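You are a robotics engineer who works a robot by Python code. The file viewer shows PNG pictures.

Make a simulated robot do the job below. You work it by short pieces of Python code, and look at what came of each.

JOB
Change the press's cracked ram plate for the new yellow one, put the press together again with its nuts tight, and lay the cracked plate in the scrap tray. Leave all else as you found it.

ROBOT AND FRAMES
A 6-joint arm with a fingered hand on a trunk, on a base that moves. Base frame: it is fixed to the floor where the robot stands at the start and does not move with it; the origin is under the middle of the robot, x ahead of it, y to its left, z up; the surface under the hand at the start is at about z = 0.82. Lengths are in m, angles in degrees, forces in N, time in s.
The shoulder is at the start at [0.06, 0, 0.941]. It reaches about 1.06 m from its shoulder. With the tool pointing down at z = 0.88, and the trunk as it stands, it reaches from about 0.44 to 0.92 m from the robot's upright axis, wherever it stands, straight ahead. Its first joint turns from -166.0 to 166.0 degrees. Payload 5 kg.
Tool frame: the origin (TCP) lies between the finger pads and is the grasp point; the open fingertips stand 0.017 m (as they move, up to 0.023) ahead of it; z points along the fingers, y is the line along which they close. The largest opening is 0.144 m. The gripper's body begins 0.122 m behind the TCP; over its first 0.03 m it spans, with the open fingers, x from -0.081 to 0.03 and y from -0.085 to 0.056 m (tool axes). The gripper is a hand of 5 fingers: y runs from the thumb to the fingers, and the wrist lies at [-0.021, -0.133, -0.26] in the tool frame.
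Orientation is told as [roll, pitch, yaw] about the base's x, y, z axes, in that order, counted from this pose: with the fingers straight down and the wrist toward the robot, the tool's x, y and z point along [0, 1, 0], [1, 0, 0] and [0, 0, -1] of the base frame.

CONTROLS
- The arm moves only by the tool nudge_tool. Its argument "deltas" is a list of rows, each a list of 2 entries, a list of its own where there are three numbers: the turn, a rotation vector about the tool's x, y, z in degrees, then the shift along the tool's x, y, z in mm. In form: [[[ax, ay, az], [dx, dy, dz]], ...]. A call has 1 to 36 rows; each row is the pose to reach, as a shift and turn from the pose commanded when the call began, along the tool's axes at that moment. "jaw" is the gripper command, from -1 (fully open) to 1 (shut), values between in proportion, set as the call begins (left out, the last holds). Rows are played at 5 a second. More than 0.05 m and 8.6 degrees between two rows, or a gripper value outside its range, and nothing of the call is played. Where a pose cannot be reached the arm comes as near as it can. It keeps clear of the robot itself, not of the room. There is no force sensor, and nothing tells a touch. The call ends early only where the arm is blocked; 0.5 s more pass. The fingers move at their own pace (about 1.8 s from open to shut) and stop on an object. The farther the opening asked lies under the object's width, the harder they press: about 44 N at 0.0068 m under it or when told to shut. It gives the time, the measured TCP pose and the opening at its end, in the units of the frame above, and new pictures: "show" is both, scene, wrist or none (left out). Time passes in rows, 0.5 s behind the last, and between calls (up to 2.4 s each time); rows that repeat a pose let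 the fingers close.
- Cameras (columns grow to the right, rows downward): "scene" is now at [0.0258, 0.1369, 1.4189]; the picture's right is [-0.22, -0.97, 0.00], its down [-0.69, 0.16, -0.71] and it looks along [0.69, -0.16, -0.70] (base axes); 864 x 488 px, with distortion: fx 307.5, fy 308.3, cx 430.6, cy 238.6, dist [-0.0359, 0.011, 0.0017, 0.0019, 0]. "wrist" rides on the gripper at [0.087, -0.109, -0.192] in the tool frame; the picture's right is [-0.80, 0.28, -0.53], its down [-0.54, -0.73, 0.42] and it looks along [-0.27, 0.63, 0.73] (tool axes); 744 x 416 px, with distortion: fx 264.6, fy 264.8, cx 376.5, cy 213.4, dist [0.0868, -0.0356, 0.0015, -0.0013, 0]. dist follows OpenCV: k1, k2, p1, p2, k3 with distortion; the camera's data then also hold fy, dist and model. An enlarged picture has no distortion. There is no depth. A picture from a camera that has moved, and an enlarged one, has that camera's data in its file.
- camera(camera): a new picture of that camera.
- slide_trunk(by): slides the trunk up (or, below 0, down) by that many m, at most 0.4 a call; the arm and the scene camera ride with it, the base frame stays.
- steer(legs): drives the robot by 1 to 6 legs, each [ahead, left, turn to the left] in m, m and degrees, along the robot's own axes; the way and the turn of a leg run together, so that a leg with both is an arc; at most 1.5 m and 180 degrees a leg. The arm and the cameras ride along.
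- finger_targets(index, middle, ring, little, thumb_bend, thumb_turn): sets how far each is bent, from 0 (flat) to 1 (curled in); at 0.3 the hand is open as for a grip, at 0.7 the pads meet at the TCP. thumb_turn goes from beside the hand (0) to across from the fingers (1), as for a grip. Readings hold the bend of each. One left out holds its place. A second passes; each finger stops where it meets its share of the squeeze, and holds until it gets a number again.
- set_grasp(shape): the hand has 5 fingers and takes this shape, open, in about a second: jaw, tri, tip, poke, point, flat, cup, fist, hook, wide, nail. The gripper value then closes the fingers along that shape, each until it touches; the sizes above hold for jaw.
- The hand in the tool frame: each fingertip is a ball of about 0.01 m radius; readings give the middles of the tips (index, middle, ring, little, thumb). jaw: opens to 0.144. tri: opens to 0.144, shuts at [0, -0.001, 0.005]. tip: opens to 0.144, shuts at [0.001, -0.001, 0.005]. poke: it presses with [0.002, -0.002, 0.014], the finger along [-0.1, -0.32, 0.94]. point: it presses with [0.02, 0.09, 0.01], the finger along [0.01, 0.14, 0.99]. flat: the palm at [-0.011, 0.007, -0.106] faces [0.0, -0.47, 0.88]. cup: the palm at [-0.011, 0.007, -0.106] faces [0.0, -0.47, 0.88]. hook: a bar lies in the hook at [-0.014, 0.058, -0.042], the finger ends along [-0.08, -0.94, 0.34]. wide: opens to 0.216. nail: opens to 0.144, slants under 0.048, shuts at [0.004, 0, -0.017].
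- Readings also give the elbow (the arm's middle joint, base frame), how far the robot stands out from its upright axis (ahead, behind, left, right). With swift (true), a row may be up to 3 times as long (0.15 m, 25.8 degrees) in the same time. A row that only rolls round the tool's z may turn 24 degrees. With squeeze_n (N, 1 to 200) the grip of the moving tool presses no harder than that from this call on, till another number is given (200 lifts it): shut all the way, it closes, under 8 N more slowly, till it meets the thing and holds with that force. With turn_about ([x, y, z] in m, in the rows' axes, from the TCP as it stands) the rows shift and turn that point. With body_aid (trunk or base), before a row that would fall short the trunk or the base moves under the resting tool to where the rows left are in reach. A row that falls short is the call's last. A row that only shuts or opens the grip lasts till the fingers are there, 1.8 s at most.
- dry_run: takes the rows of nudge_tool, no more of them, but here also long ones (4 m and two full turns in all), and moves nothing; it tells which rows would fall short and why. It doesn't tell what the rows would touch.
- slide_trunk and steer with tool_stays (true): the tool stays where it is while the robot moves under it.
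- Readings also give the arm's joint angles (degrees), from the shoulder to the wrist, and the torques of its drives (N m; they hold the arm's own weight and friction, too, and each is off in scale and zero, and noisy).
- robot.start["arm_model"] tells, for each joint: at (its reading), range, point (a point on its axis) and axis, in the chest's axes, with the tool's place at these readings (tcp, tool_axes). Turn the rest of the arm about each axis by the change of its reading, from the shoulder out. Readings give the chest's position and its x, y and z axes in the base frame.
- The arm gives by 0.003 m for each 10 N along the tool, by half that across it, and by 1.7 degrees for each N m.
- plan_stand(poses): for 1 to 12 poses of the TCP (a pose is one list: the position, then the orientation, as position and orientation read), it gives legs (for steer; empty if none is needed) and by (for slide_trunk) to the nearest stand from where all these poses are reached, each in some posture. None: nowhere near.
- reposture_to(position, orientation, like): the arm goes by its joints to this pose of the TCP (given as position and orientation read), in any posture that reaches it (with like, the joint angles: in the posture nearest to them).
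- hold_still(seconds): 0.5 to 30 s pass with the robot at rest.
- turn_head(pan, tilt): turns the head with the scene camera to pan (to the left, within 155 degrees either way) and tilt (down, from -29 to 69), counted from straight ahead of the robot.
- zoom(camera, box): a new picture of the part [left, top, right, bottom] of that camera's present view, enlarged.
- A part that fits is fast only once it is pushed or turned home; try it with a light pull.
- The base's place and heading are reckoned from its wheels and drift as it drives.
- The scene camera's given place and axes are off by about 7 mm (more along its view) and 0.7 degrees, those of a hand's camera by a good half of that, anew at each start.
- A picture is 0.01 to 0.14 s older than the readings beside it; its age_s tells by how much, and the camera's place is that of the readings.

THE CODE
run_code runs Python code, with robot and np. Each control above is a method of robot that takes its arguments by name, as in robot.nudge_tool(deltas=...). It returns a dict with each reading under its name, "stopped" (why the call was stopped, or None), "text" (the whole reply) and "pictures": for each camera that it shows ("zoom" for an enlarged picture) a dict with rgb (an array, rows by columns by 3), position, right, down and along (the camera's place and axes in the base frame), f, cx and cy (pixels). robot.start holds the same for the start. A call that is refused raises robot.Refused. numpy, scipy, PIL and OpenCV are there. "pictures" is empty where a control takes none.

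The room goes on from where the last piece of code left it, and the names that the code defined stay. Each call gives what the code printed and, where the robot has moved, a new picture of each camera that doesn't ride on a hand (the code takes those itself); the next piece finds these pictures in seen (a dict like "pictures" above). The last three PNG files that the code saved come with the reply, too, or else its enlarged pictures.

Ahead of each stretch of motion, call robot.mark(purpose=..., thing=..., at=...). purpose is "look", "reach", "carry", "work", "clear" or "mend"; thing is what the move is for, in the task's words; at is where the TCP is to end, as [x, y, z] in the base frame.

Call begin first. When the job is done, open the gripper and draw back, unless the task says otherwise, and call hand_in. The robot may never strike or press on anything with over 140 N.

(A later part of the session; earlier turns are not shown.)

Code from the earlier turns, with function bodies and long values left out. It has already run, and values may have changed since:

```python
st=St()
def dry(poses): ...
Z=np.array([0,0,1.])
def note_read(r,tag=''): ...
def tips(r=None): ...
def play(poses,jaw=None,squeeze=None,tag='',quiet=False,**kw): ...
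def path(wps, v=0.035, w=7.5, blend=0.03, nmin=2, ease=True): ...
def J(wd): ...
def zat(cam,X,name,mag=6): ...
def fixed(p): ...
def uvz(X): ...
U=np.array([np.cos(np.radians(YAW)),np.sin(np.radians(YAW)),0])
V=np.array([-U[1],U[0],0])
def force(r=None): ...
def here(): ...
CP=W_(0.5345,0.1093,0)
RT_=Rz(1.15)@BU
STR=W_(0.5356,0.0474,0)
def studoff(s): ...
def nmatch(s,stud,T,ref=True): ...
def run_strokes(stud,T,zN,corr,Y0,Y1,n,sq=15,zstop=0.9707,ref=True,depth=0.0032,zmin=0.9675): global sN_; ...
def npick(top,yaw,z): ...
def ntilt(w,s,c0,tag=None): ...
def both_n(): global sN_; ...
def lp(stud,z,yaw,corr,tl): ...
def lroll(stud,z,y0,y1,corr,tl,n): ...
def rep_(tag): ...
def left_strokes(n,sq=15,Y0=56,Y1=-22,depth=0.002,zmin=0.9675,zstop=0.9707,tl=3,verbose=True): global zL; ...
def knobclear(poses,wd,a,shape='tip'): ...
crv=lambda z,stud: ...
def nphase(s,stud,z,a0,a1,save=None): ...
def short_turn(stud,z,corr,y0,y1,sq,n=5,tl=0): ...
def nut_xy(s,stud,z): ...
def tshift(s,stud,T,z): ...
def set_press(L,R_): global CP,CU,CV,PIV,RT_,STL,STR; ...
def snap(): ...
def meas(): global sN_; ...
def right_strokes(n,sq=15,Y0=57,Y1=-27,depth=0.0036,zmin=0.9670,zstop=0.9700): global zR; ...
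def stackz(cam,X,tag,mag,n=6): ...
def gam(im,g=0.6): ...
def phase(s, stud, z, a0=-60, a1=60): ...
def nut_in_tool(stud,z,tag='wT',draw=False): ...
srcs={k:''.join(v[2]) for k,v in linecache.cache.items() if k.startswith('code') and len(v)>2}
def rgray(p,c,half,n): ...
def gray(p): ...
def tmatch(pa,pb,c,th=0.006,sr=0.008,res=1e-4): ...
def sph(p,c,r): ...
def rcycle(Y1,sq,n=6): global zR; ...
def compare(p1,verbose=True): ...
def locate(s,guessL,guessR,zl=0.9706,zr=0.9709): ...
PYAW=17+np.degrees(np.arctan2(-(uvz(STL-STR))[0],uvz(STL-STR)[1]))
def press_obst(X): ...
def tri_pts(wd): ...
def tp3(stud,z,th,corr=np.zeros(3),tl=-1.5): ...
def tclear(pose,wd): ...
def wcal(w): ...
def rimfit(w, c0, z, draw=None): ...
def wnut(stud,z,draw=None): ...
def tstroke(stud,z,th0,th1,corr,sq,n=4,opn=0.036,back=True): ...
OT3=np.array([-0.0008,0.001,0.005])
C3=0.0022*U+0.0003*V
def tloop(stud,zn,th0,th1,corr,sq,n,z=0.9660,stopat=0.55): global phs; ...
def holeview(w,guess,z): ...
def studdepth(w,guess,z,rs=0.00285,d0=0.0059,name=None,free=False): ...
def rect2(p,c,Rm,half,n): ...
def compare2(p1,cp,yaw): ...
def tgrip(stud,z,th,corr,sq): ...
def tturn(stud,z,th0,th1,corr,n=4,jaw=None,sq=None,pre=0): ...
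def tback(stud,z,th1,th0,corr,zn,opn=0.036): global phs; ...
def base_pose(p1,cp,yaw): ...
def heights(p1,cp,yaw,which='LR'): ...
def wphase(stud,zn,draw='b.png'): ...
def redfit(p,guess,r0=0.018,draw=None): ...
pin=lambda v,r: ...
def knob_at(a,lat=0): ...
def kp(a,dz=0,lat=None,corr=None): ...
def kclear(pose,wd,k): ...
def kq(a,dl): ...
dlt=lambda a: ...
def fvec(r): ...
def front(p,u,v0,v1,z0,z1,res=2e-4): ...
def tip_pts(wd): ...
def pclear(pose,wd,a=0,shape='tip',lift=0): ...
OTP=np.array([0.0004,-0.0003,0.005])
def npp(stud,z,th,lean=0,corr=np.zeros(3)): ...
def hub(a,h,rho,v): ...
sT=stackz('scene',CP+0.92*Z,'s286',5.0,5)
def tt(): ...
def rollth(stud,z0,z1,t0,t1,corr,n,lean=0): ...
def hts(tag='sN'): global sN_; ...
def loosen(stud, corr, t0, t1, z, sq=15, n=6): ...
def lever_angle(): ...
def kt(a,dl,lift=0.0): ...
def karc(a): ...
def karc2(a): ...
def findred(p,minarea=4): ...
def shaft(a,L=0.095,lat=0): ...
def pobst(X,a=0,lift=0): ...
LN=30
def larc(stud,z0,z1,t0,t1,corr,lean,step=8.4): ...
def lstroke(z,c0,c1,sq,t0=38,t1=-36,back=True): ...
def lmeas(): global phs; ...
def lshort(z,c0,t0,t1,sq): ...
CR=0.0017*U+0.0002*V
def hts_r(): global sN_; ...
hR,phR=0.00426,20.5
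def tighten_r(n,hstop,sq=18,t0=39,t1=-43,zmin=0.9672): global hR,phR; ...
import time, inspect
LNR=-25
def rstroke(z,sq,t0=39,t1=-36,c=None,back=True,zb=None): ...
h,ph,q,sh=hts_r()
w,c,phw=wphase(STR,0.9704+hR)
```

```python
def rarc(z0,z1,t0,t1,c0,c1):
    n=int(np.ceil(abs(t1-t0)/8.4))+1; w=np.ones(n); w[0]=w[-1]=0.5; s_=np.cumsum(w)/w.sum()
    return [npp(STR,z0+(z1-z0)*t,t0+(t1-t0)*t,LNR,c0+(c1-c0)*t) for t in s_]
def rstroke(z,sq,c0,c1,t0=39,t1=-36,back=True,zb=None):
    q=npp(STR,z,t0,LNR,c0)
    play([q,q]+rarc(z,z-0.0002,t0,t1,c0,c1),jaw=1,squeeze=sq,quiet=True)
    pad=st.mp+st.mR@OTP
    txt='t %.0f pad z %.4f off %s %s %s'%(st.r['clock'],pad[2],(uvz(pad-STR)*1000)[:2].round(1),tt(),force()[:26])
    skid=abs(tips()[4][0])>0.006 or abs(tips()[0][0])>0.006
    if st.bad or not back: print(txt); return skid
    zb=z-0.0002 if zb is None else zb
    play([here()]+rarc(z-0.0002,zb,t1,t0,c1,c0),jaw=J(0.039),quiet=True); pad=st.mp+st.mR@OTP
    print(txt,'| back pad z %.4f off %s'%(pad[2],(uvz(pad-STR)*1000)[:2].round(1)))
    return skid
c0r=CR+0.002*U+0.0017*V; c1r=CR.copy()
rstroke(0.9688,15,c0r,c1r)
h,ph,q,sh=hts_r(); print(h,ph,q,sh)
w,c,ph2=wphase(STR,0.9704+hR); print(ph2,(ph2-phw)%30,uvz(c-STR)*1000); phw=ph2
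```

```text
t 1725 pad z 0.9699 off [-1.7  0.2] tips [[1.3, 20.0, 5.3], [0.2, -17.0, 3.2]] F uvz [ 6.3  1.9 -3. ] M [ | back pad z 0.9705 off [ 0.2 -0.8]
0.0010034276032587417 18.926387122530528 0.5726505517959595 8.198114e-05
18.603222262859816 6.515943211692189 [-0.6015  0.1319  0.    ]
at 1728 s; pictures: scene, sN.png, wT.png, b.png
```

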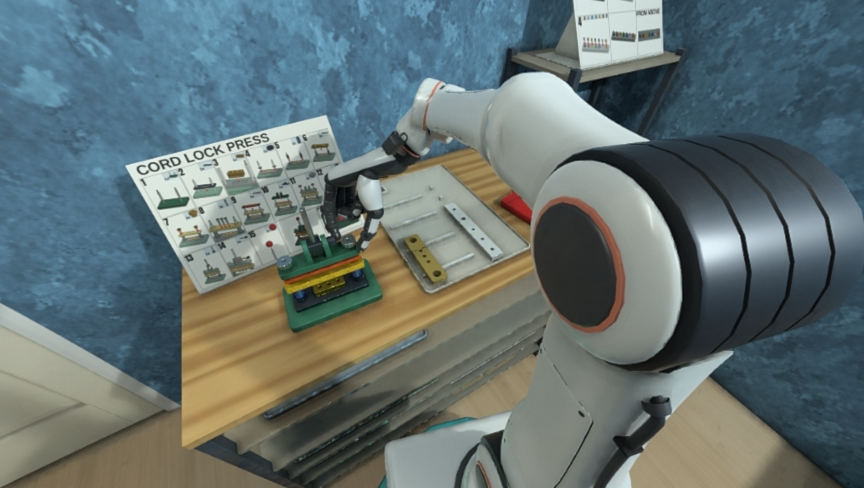

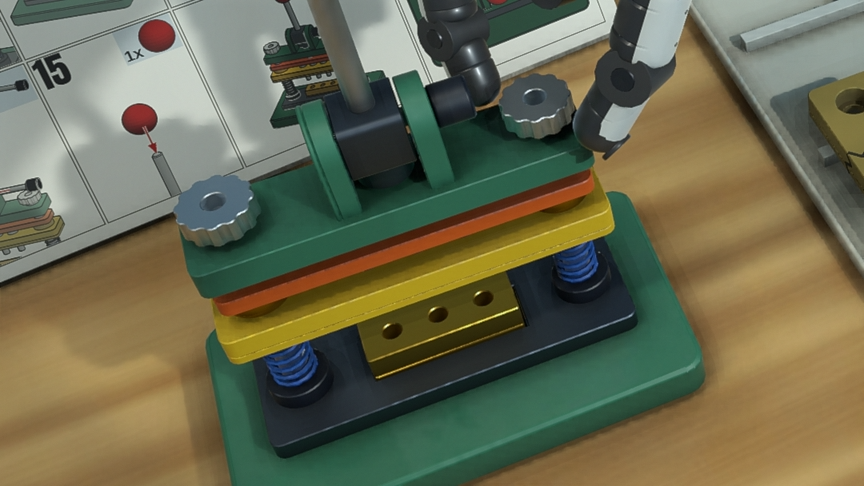

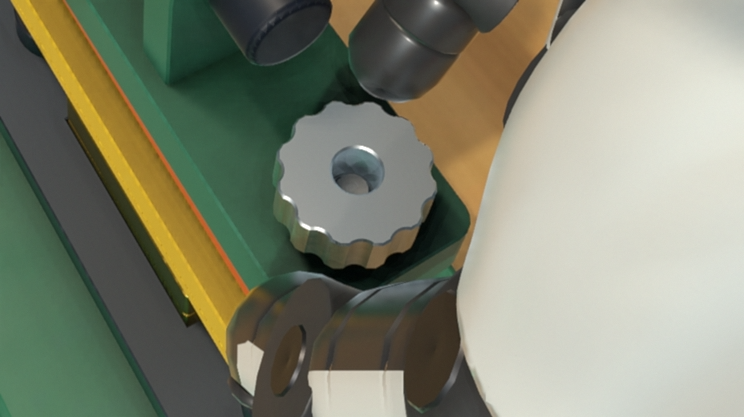

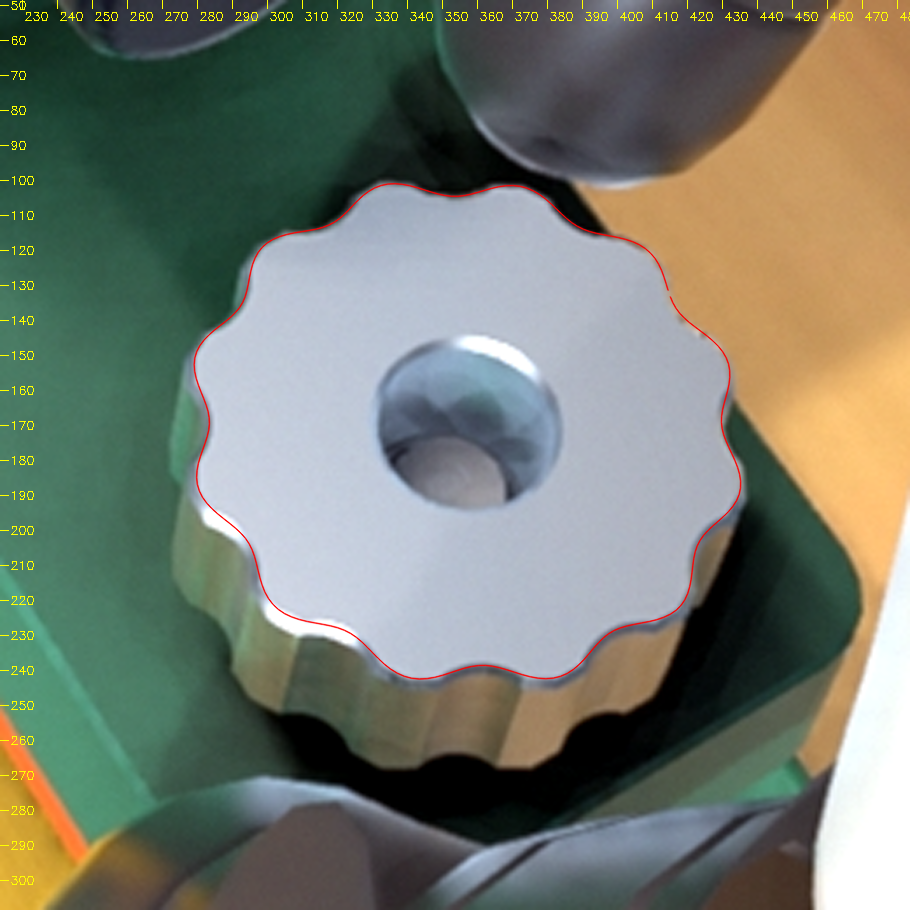

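```python
hR=0.0012; c1r=CR+0.001*U
for i in range(3):
    sk=rstroke(0.9673,15,c0r,c1r,zb=0.9668)
    if st.bad: break
    h,ph,q,sh=hts_r(); w,c,ph2=wphase(STR,0.9704+hR-0.00024,None); sd=studdepth(w,c,0.9704+hR-0.00024)
    print('   h %.2f q %.2f shift %.2f scene ph %.1f wrist ph %.1f step %.1f depth %.2f'%(h*1000,q,sh*1000,ph,ph2,(ph2-phw)%30,sd[0]),(uvz(c-STR)*1000)[:2].round(1)); phw=ph2
    hR-=0.00024
    if sk or sh>0.0008: break
```

```text
t 1731 pad z 0.9699 off [-1.  -5.1] tips [[0.5, 15.4, 6.0], [-5.1, -17.0, 3.3]] F uvz [-5.6 -9.1  1.5] M [ | back pad z 0.9680 off [ 0.9 -0.3]
   h 0.90 q 0.57 shift 0.13 scene ph 18.6 wrist ph 19.0 step 0.4 depth 7.24 [-0.2 -0.9]
t 1739 pad z 0.9687 off [-0.8 -3.8] tips [[0.6, 16.7, 5.4], [-2.6, -18.4, 3.1]] F uvz [ -7.1 -14.9   7.4]  | back pad z 0.9684 off [-0.4 -0.5]
   h 1.00 q 0.61 shift 0.14 scene ph 10.6 wrist ph 9.3 step 20.4 depth 7.20 [ 1.6 -1. ]
t 1746 pad z 0.9684 off [-2.5 -4.1] tips [[0.8, 17.7, 6.0], [-3.4, -17.2, 2.2]] F uvz [-5.9 -7.5  2.2] M [ | back pad z 0.9683 off [ 0.9 -0.4]
   h 0.93 q 0.60 shift 0.15 scene ph 18.1 wrist ph 18.6 step 9.3 depth 6.96 [1.  0.4]
at 1749 s; pictures: scene, sN.png, wT.png
```

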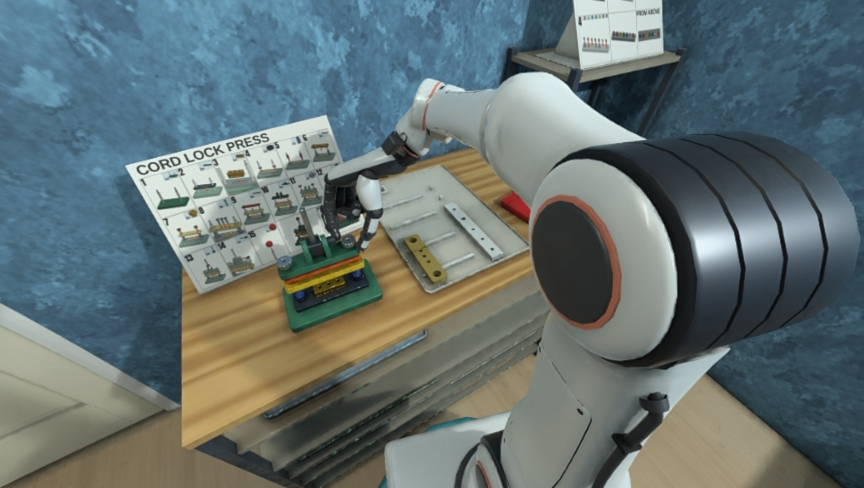

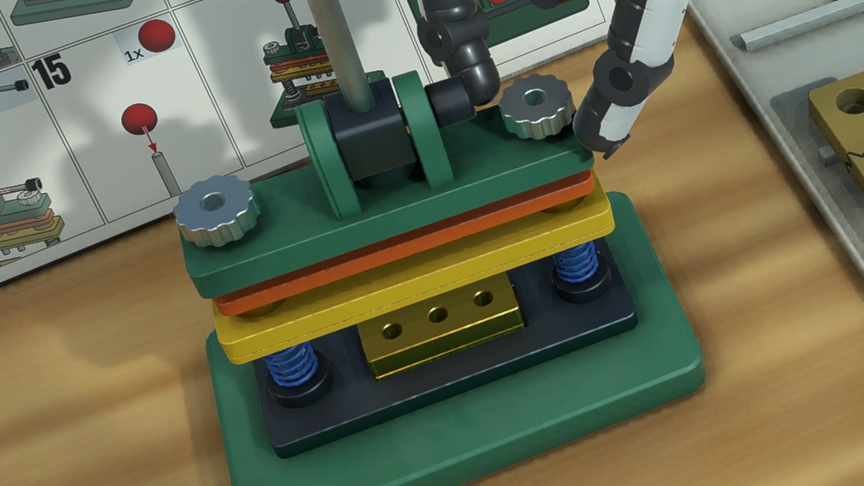

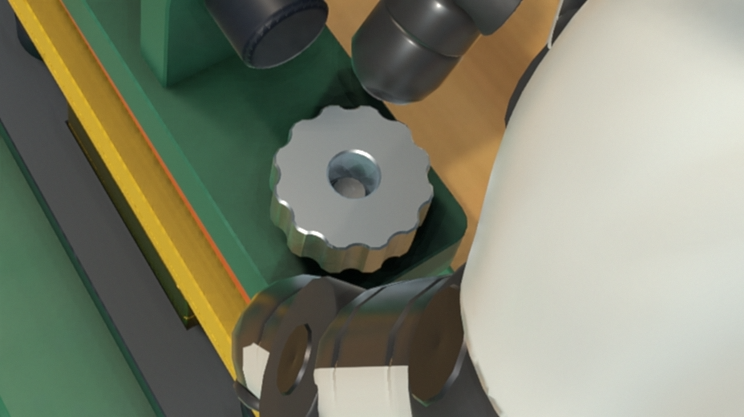

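```python
import linecache
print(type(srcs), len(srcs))
ks=[k for k in linecache.cache if not k.endswith('.py') or 'code' in k][-400:]
hits=[]
for k in ks:
    try: t=''.join(linecache.cache[k][2])
    except Exception: continue
    if ('tloop(' in t or 'tgrip(' in t) and 'STR' in t and 'inspect' not in t: hits.append((k,t))
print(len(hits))
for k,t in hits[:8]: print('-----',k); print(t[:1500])
```

```text
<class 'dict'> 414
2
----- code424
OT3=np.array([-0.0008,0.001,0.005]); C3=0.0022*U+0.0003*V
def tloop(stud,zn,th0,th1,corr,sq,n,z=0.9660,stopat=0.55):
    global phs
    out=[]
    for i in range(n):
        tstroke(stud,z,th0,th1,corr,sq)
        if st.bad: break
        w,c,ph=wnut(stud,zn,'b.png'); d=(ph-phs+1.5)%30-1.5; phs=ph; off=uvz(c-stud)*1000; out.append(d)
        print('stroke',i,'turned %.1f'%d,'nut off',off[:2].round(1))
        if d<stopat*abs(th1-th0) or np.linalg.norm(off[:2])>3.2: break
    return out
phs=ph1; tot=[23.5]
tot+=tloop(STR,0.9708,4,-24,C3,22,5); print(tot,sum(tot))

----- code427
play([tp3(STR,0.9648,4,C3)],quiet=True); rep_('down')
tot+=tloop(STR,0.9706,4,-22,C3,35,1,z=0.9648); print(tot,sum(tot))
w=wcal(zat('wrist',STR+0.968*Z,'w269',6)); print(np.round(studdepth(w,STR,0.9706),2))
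at 1749 s; pictures: none, as the robot has not moved
```

```python
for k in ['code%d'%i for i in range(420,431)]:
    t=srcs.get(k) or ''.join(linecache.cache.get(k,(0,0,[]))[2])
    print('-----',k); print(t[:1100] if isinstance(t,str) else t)
for th in (20,12,4,-10,-24,-32):
    print(th,pclear(tp3(STR,0.9675,th,C3),0.036,shape='tri'),pclear(tp3(STR,1.01,th,C3),0.144,shape='tri'))
```

```text
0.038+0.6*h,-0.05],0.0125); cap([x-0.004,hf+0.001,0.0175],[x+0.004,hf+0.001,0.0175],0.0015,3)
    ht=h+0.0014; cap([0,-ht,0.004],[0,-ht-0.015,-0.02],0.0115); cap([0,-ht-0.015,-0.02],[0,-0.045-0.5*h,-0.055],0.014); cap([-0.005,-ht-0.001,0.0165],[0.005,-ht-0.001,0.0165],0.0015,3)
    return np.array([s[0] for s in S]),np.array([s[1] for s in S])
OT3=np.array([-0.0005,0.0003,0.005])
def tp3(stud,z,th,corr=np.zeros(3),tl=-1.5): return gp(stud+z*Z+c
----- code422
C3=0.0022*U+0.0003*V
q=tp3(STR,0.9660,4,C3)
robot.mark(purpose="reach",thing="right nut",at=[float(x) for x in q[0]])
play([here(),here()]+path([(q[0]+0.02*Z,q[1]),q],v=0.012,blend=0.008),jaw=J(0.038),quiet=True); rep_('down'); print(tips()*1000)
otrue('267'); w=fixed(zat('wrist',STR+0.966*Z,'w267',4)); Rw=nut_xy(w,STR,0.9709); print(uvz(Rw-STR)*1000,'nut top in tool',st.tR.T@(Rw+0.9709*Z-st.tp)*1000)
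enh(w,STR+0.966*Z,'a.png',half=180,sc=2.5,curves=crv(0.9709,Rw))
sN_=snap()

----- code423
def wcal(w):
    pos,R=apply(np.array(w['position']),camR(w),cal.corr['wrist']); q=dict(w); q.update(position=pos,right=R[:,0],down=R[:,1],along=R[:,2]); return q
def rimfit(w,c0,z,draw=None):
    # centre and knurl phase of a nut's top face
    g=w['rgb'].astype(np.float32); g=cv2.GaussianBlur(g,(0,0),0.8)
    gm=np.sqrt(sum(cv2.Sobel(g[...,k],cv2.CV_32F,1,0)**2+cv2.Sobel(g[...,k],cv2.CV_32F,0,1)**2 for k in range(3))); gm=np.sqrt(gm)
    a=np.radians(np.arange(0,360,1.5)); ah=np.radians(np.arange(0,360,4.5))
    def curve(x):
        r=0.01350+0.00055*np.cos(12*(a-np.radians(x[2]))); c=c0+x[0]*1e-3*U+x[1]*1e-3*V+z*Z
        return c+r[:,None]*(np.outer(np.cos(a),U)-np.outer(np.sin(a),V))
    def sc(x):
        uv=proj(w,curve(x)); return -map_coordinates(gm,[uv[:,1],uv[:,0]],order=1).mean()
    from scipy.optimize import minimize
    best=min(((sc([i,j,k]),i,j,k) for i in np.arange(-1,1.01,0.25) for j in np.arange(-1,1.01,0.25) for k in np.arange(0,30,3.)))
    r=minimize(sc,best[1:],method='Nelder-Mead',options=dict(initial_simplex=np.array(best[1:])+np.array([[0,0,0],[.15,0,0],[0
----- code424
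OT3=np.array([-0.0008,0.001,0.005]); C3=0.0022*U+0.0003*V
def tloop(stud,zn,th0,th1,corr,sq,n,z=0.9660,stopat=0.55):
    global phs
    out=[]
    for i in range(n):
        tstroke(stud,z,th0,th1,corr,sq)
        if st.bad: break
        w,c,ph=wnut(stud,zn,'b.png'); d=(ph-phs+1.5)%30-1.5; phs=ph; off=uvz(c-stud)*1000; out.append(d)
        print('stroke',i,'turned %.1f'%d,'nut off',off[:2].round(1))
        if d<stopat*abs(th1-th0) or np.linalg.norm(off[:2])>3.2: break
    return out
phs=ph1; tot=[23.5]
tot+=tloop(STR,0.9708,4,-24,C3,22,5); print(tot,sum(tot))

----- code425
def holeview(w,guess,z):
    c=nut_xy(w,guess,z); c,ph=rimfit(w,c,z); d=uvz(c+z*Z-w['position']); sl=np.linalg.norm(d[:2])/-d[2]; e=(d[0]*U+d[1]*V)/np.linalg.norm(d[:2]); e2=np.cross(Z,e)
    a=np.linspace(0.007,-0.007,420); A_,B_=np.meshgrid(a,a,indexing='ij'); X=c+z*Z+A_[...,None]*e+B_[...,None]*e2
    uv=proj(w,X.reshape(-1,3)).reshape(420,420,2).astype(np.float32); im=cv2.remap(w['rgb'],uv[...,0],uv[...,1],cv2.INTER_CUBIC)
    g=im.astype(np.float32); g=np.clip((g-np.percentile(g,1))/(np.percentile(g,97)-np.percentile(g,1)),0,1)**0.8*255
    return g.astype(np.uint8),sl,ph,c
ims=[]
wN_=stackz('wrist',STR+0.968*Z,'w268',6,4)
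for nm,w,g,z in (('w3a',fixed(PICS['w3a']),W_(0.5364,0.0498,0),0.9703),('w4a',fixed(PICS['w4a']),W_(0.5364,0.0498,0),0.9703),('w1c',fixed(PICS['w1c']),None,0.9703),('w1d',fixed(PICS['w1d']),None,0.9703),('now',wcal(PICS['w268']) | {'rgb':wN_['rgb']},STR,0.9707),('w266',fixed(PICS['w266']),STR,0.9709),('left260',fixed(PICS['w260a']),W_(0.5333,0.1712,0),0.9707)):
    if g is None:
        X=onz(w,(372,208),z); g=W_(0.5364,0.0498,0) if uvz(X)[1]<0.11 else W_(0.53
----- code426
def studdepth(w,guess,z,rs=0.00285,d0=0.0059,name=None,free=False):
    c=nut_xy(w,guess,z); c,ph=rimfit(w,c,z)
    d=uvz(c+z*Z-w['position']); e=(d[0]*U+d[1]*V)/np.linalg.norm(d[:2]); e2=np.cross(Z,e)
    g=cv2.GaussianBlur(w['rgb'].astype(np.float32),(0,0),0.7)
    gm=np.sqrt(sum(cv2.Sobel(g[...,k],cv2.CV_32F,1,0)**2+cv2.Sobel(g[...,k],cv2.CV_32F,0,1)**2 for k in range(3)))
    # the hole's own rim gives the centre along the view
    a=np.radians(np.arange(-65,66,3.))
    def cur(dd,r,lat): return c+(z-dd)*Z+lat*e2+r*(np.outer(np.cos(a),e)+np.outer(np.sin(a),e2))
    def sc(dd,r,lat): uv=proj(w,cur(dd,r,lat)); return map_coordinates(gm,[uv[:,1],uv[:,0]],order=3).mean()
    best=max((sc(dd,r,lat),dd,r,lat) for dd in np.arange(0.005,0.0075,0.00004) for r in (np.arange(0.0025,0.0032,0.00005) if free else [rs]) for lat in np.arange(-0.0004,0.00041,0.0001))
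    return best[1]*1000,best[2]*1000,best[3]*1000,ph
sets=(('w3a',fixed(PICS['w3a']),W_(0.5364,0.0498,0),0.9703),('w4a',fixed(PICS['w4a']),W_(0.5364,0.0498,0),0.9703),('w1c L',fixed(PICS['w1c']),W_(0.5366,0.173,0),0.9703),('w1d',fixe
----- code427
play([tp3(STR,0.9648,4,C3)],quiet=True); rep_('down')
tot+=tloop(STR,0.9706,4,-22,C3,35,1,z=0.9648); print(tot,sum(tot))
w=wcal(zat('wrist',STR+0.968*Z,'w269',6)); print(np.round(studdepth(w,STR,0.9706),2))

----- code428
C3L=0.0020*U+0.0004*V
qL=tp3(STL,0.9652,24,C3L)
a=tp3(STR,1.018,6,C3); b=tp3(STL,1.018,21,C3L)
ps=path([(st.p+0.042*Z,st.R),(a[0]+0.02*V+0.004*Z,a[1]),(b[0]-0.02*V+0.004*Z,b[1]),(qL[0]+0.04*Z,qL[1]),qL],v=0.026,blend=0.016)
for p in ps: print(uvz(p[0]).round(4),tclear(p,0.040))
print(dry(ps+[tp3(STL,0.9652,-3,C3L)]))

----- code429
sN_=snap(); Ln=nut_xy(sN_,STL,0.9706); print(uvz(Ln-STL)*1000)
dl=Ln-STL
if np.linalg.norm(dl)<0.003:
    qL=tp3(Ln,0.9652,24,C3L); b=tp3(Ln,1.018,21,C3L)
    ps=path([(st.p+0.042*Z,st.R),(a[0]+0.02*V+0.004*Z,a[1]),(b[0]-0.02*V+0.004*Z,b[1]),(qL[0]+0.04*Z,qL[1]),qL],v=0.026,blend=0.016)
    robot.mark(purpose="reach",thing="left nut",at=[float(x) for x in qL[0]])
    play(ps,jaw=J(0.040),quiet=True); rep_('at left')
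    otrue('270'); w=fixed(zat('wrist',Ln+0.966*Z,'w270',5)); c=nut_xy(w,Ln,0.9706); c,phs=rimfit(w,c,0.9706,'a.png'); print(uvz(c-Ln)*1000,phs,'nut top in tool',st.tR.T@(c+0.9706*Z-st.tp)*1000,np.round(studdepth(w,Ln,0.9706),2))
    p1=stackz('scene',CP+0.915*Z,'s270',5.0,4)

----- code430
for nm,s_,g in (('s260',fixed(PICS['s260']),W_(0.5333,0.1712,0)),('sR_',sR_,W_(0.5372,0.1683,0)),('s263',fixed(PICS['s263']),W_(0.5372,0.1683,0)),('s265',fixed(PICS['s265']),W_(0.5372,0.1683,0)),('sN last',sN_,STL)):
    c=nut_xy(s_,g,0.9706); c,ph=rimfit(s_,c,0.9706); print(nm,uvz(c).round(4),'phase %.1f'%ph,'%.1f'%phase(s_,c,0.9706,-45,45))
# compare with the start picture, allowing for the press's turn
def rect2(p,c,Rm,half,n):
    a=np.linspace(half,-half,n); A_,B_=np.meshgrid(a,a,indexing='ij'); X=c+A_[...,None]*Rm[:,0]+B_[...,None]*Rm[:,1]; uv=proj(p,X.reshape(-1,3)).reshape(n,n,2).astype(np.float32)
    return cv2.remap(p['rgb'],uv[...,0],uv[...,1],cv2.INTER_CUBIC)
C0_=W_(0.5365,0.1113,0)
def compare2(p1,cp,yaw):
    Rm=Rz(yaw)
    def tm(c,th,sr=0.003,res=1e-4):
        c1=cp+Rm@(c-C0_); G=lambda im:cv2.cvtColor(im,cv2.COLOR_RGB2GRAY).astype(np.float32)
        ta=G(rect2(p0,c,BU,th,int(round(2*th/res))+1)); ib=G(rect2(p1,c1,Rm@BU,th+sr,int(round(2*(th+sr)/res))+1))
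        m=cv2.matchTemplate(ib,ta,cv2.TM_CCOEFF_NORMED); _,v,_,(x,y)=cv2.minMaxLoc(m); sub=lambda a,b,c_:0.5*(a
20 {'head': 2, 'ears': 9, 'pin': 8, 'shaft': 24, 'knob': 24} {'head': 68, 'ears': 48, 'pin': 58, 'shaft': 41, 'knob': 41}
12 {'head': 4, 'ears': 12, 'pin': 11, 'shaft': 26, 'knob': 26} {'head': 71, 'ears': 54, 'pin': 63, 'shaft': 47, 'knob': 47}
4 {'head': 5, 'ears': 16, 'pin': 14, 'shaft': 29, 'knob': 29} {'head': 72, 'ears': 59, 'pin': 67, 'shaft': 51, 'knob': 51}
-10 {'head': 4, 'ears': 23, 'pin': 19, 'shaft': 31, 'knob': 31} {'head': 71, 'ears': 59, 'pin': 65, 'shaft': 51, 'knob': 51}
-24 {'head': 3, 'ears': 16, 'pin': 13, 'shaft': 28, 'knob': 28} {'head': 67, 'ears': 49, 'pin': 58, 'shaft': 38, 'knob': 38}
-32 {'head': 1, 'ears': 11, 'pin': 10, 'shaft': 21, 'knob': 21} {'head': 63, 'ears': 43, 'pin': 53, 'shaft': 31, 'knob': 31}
at 1749 s; pictures: none, as the robot has not moved
```

```python
qa=tp3(STR,1.003,12,C3); q=tp3(STR,0.9665,12,C3)
robot.mark(purpose='reach',thing='right nut',at=[float(x) for x in q[0]])
ps=path([(st.p+0.016*Z,st.R),qa],v=0.016,blend=0.01)
print([min(pclear(p,0.039).values()) for p in ps])
play(ps,quiet=True)
note_read(robot.set_grasp(shape='tri'),'')
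play([here(),here(),here()]+path([q],v=0.012,blend=0.008),jaw=J(0.038),quiet=True); rep_('down'); print(tips()*1000)
pad=st.mp+st.mR@OT3; print('pad',pad[2],uvz(pad-STR)*1000,force())
w,c,phs=wphase(STR,0.9715); print(phs,uvz(c-STR)*1000,studdepth(w,c,0.9715))
```

```text
[5, 9, 11, 14, 17, 20, 22, 24]
  down: t 1756 err [-4.1 -1.3  1.2] w 0.0367 tips [[11.5, 28.5, 5.2], [0.4, -30.2, 5.0]] F uvz [-1.6 -1.3  0.7] M [ 0.04 -0.13  0.01]
[[ 11.5  28.5   5.2]
 [-13.   29.1   5.4]
 [-35.7 -10.2 -79.4]
 [-51.1 -10.8 -87.9]
 [  0.4 -30.2   5. ]]
pad 0.9677287468694007 [ -1.8873  -0.973  967.7287] F uvz [-1.6 -1.3  0.7] M [ 0.04 -0.13  0.01]
18.71885698529662 [ 0.4893 -1.6129  0.    ] (np.float64(7.000000000000005), 2.85, np.float64(-0.10000000000000005), np.float64(18.719645549018765))
at 1756 s; pictures: scene, wT.png, b.png
```

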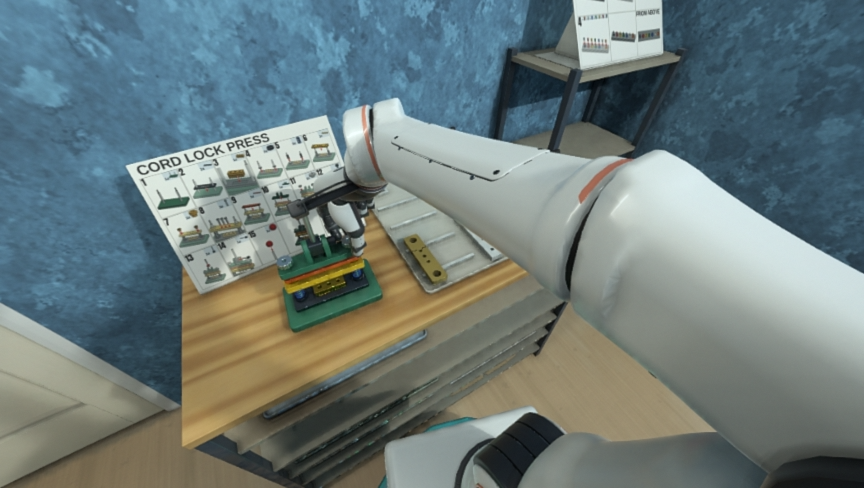

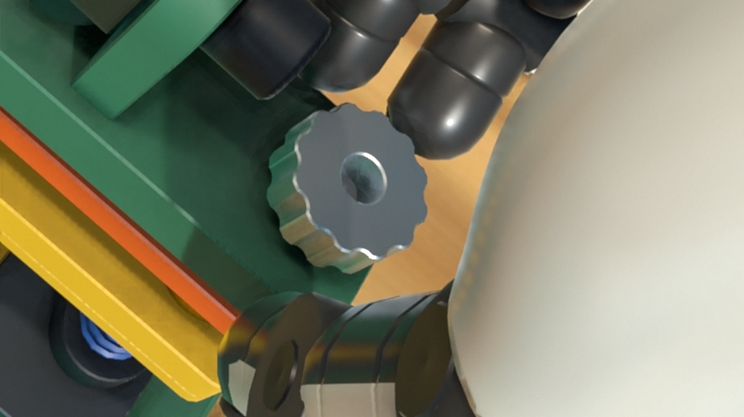

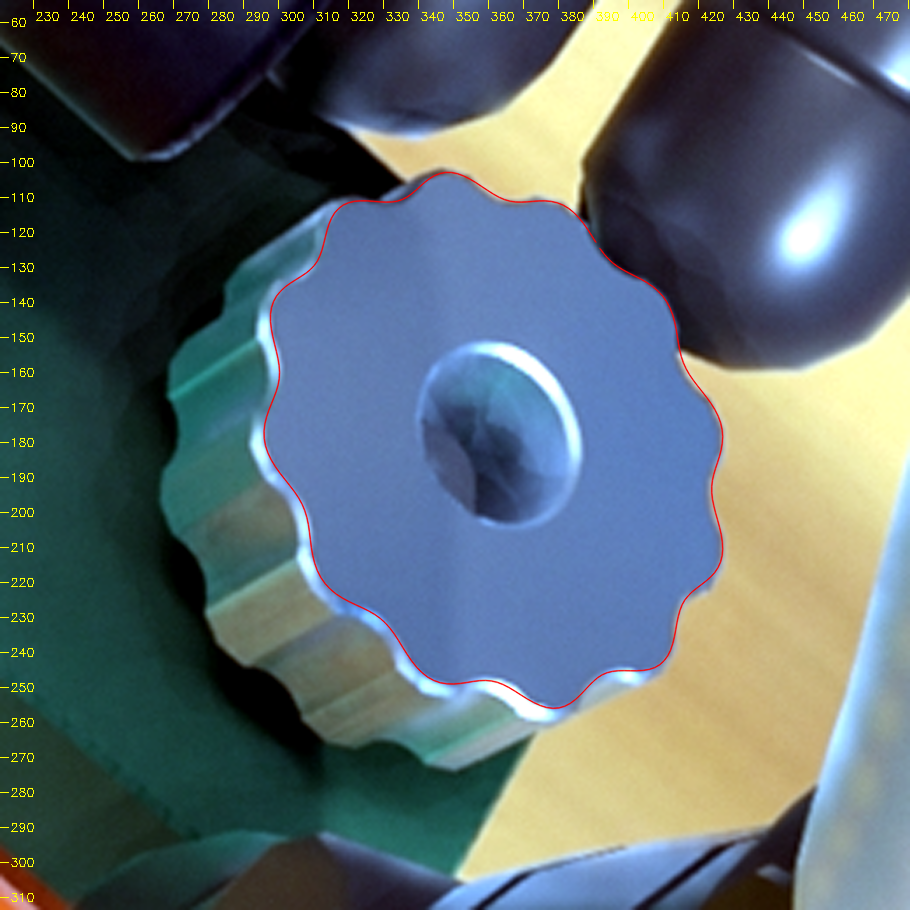

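```python
C3r=C3+0.0015*U-0.0003*V
def tr(z,sq,th0=12,th1=-26,n=4,back=True):
    global phs
    q0=tp3(STR,z,th0,C3r); w_=np.ones(n); w_[0]=w_[-1]=0.7; s_=np.cumsum(w_)/w_.sum()
    play([q0,q0]+[tp3(STR,z,th0+(th1-th0)*t,C3r) for t in s_],jaw=1,squeeze=sq,quiet=True)
    pad=st.mp+st.mR@OT3; tp_=(tips()[[0,1,4]]*1000).round(1)
    txt='t %.0f pad z %.4f off %s yaw %.1f tips %s %s'%(st.r['clock'],pad[2],(uvz(pad-STR)*1000)[:2].round(1),st.r['orientation'][2]-PYAW,tp_.tolist(),force())
    if st.bad or not back: print(txt); return None
    play([here()]+[tp3(STR,z,th1+(th0-th1)*t,C3r) for t in (0.25,0.7,1.0)],jaw=J(0.037),quiet=True)
    w,c,ph=wphase(STR,0.9704+hR,None); d=(ph-phs)%30; phs=ph; sd=studdepth(w,c,0.9704+hR)[0]
    print(txt); print('     step %.1f phase %.1f depth %.2f nut %s'%(d,ph,sd,(uvz(c-STR)*1000)[:2].round(1)))
    return d,tp_,sd
hR=0.0011
robot.mark(purpose='work',thing='right nut',at=[float(x) for x in tp3(STR,0.9660,-26,C3r)[0]])
for i in range(2):
    r_=tr(0.9660,22)
    if r_ is None: break
```

```text
t 1758 pad z 0.9683 off [-2.2 -0.9] yaw -26.2 tips [[13.3, 15.6, 4.5], [-14.3, 11.7, 4.6], [-1.0, -15.6, 2.5]] F uvz [-8.9 -0.9  5.3] M [ 0.09  0.05 -0.12]
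     step 18.8 phase 7.6 depth 7.04 nut [ 0.5 -0.8]
t 1763 pad z 0.9669 off [-4.4 -6.6] yaw -26.4 tips [[12.6, 20.2, 5.4], [-14.4, 2.7, 1.6], [-7.9, -8.9, 0.9]] F uvz [-13.5 -12.7   0.5] M [ 0.18 -0.31 -0.37]
     step 26.2 phase 3.8 depth 6.96 nut [ 0.1 -1. ]
at 1766 s; pictures: scene, wT.png
```

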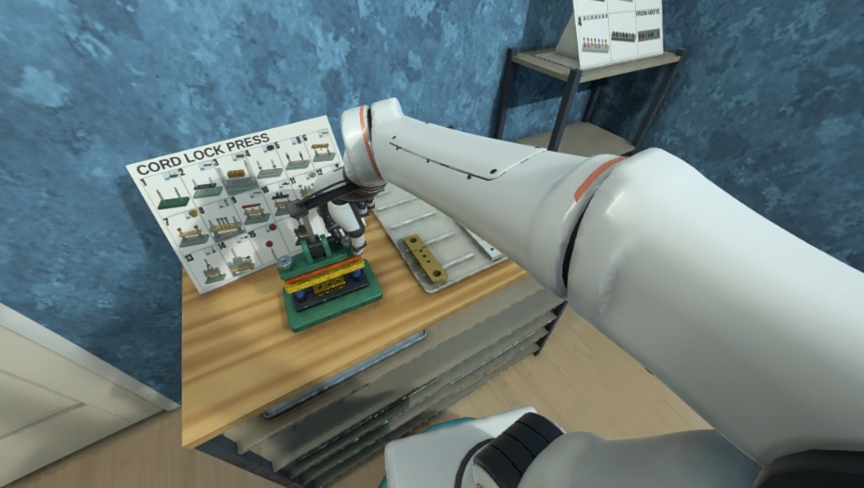

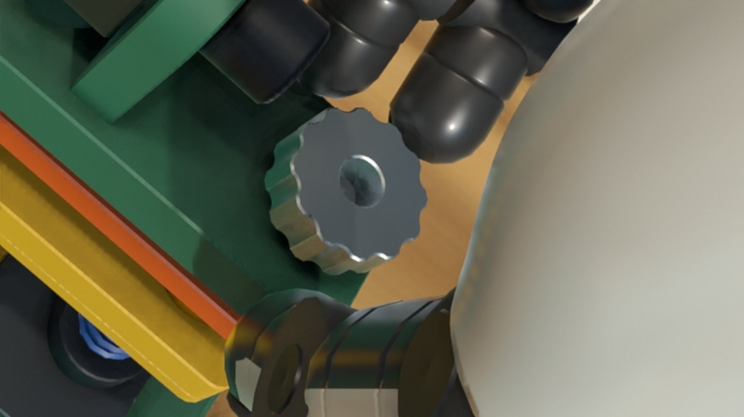

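```python
sN_=fixed(stackz('scene',CP+0.92*Z,'sN',5.0,4))
pts={'baseR':([-0.021,-0.078,0],0.846,0.008),'baseL':([-0.022,0.076,0],0.846,0.006),'headL':([-0.017,0.072,0],0.950,0.007),'headM':([-0.012,0.016,0],0.957,0.007),'headM2':([-0.012,-0.016,0],0.957,0.007),'headR':([-0.017,-0.05,0],0.948,0.008),'orangeL':([-0.015,0.068,0],0.93,0.006)}
for k,(o,z,hf) in pts.items():
    d,q=tmatch(sT,sN_,CP+RT_@np.array(o)+z*Z,hf,sr=0.004); print(k,(np.array(d)*1000).round(2),round(q,2))
from PIL import Image
Image.fromarray(np.vstack([sT['rgb'][:330,130:730],sN_['rgb'][:330,130:730]])).resize((1200,1320),Image.BICUBIC).save('a.png')
```

```text
baseR [ 1.58 -4.  ] 0.52
baseL [ 4. -4.] 0.48
headL [-4. -4.] 0.32
headM [-4.  4.] 0.0
headM2 [-4. -4.] 0.42
headR [-4. -4.] -0.15
orangeL [-3.48  2.41] 0.53
at 1766 s; pictures: sN.png, a.png
```

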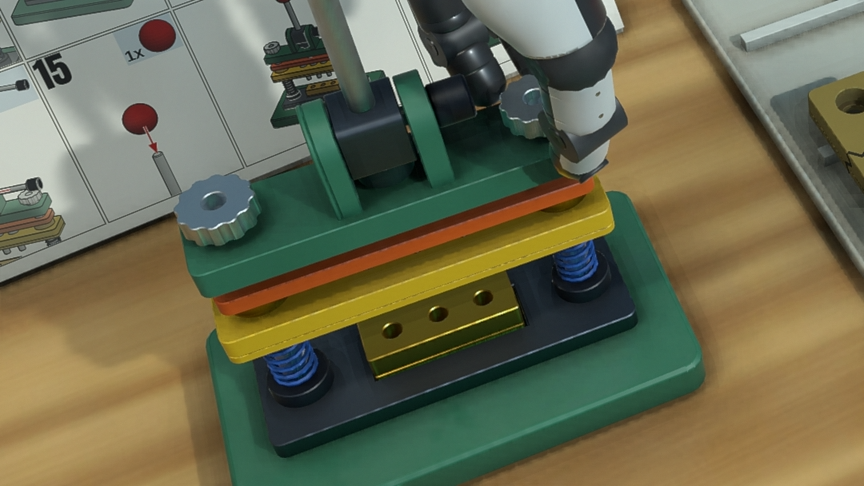

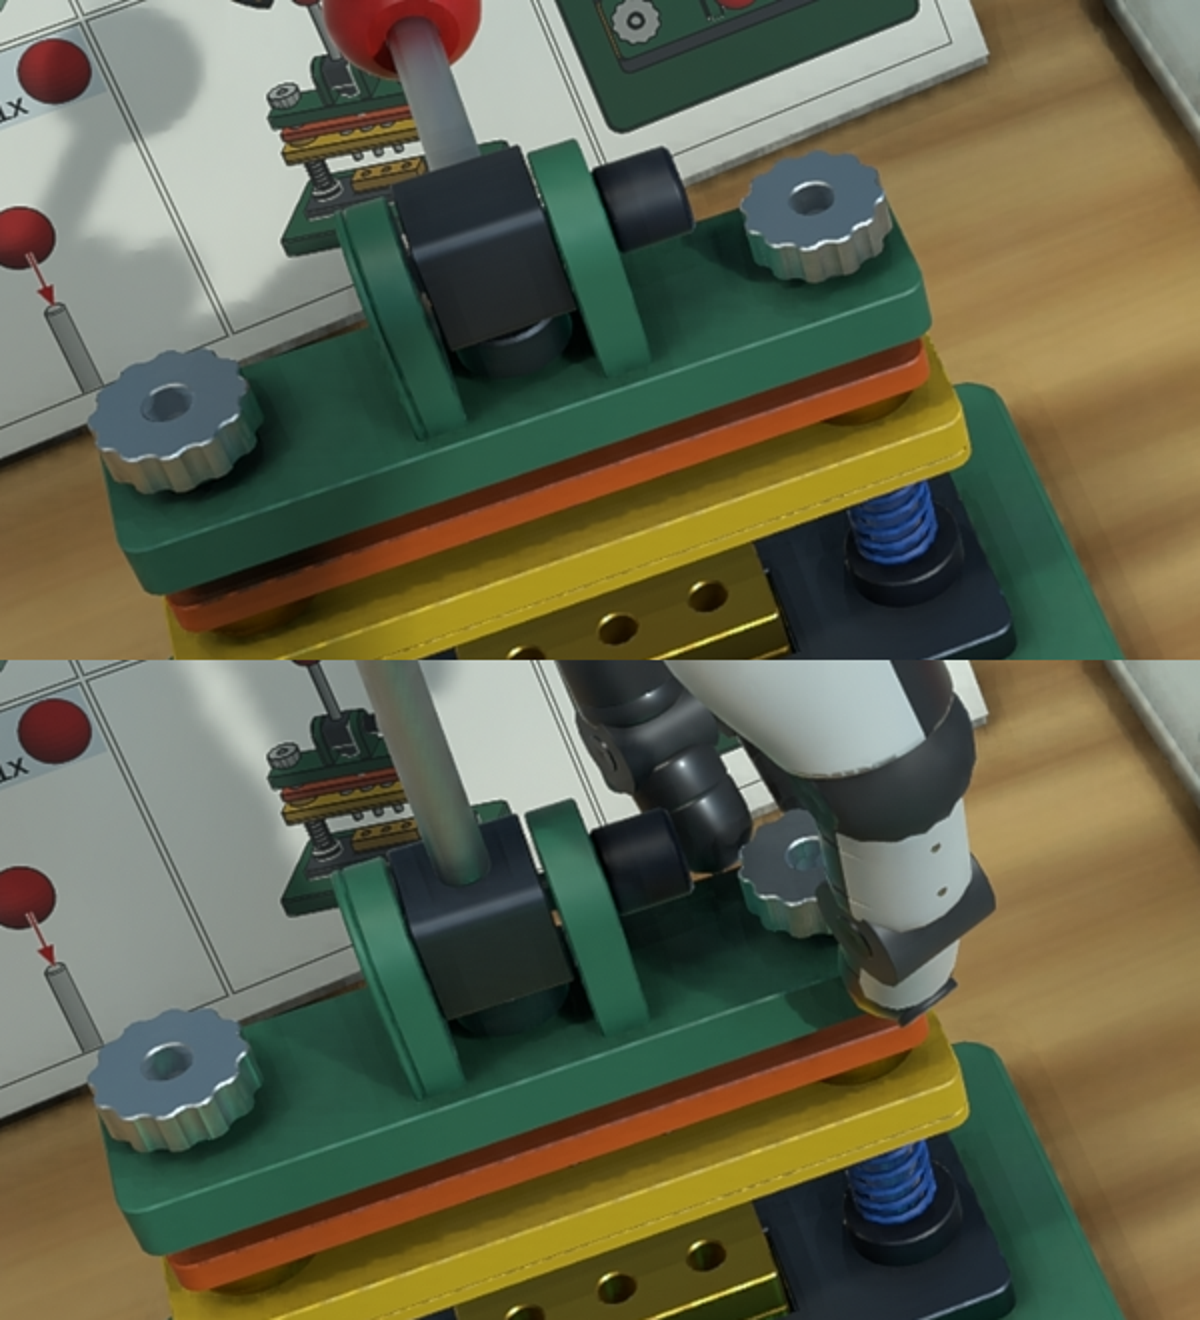

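```python
for nm in ('LOG','HIST','READS','st.log'):
    try: x=eval(nm); print(nm,type(x),len(x))
    except Exception as e: pass
print(st.r.keys())
```

```text
LOG <class 'list'> 630
dict_keys(['stopped', 'text', 'clock', 'position', 'orientation', 'width', 'shape', 'bend', 'fingertips', 'joint angles', 'joint torques', 'elbow', "joints allow a turn about the tool's z of", 'trunk travel left (down, up)', 'robot x, y, heading', 'stands out', 'chest position', 'chest axes', 'head pan, tilt', 'pictures'])
at 1766 s; pictures: none, as the robot has not moved
```

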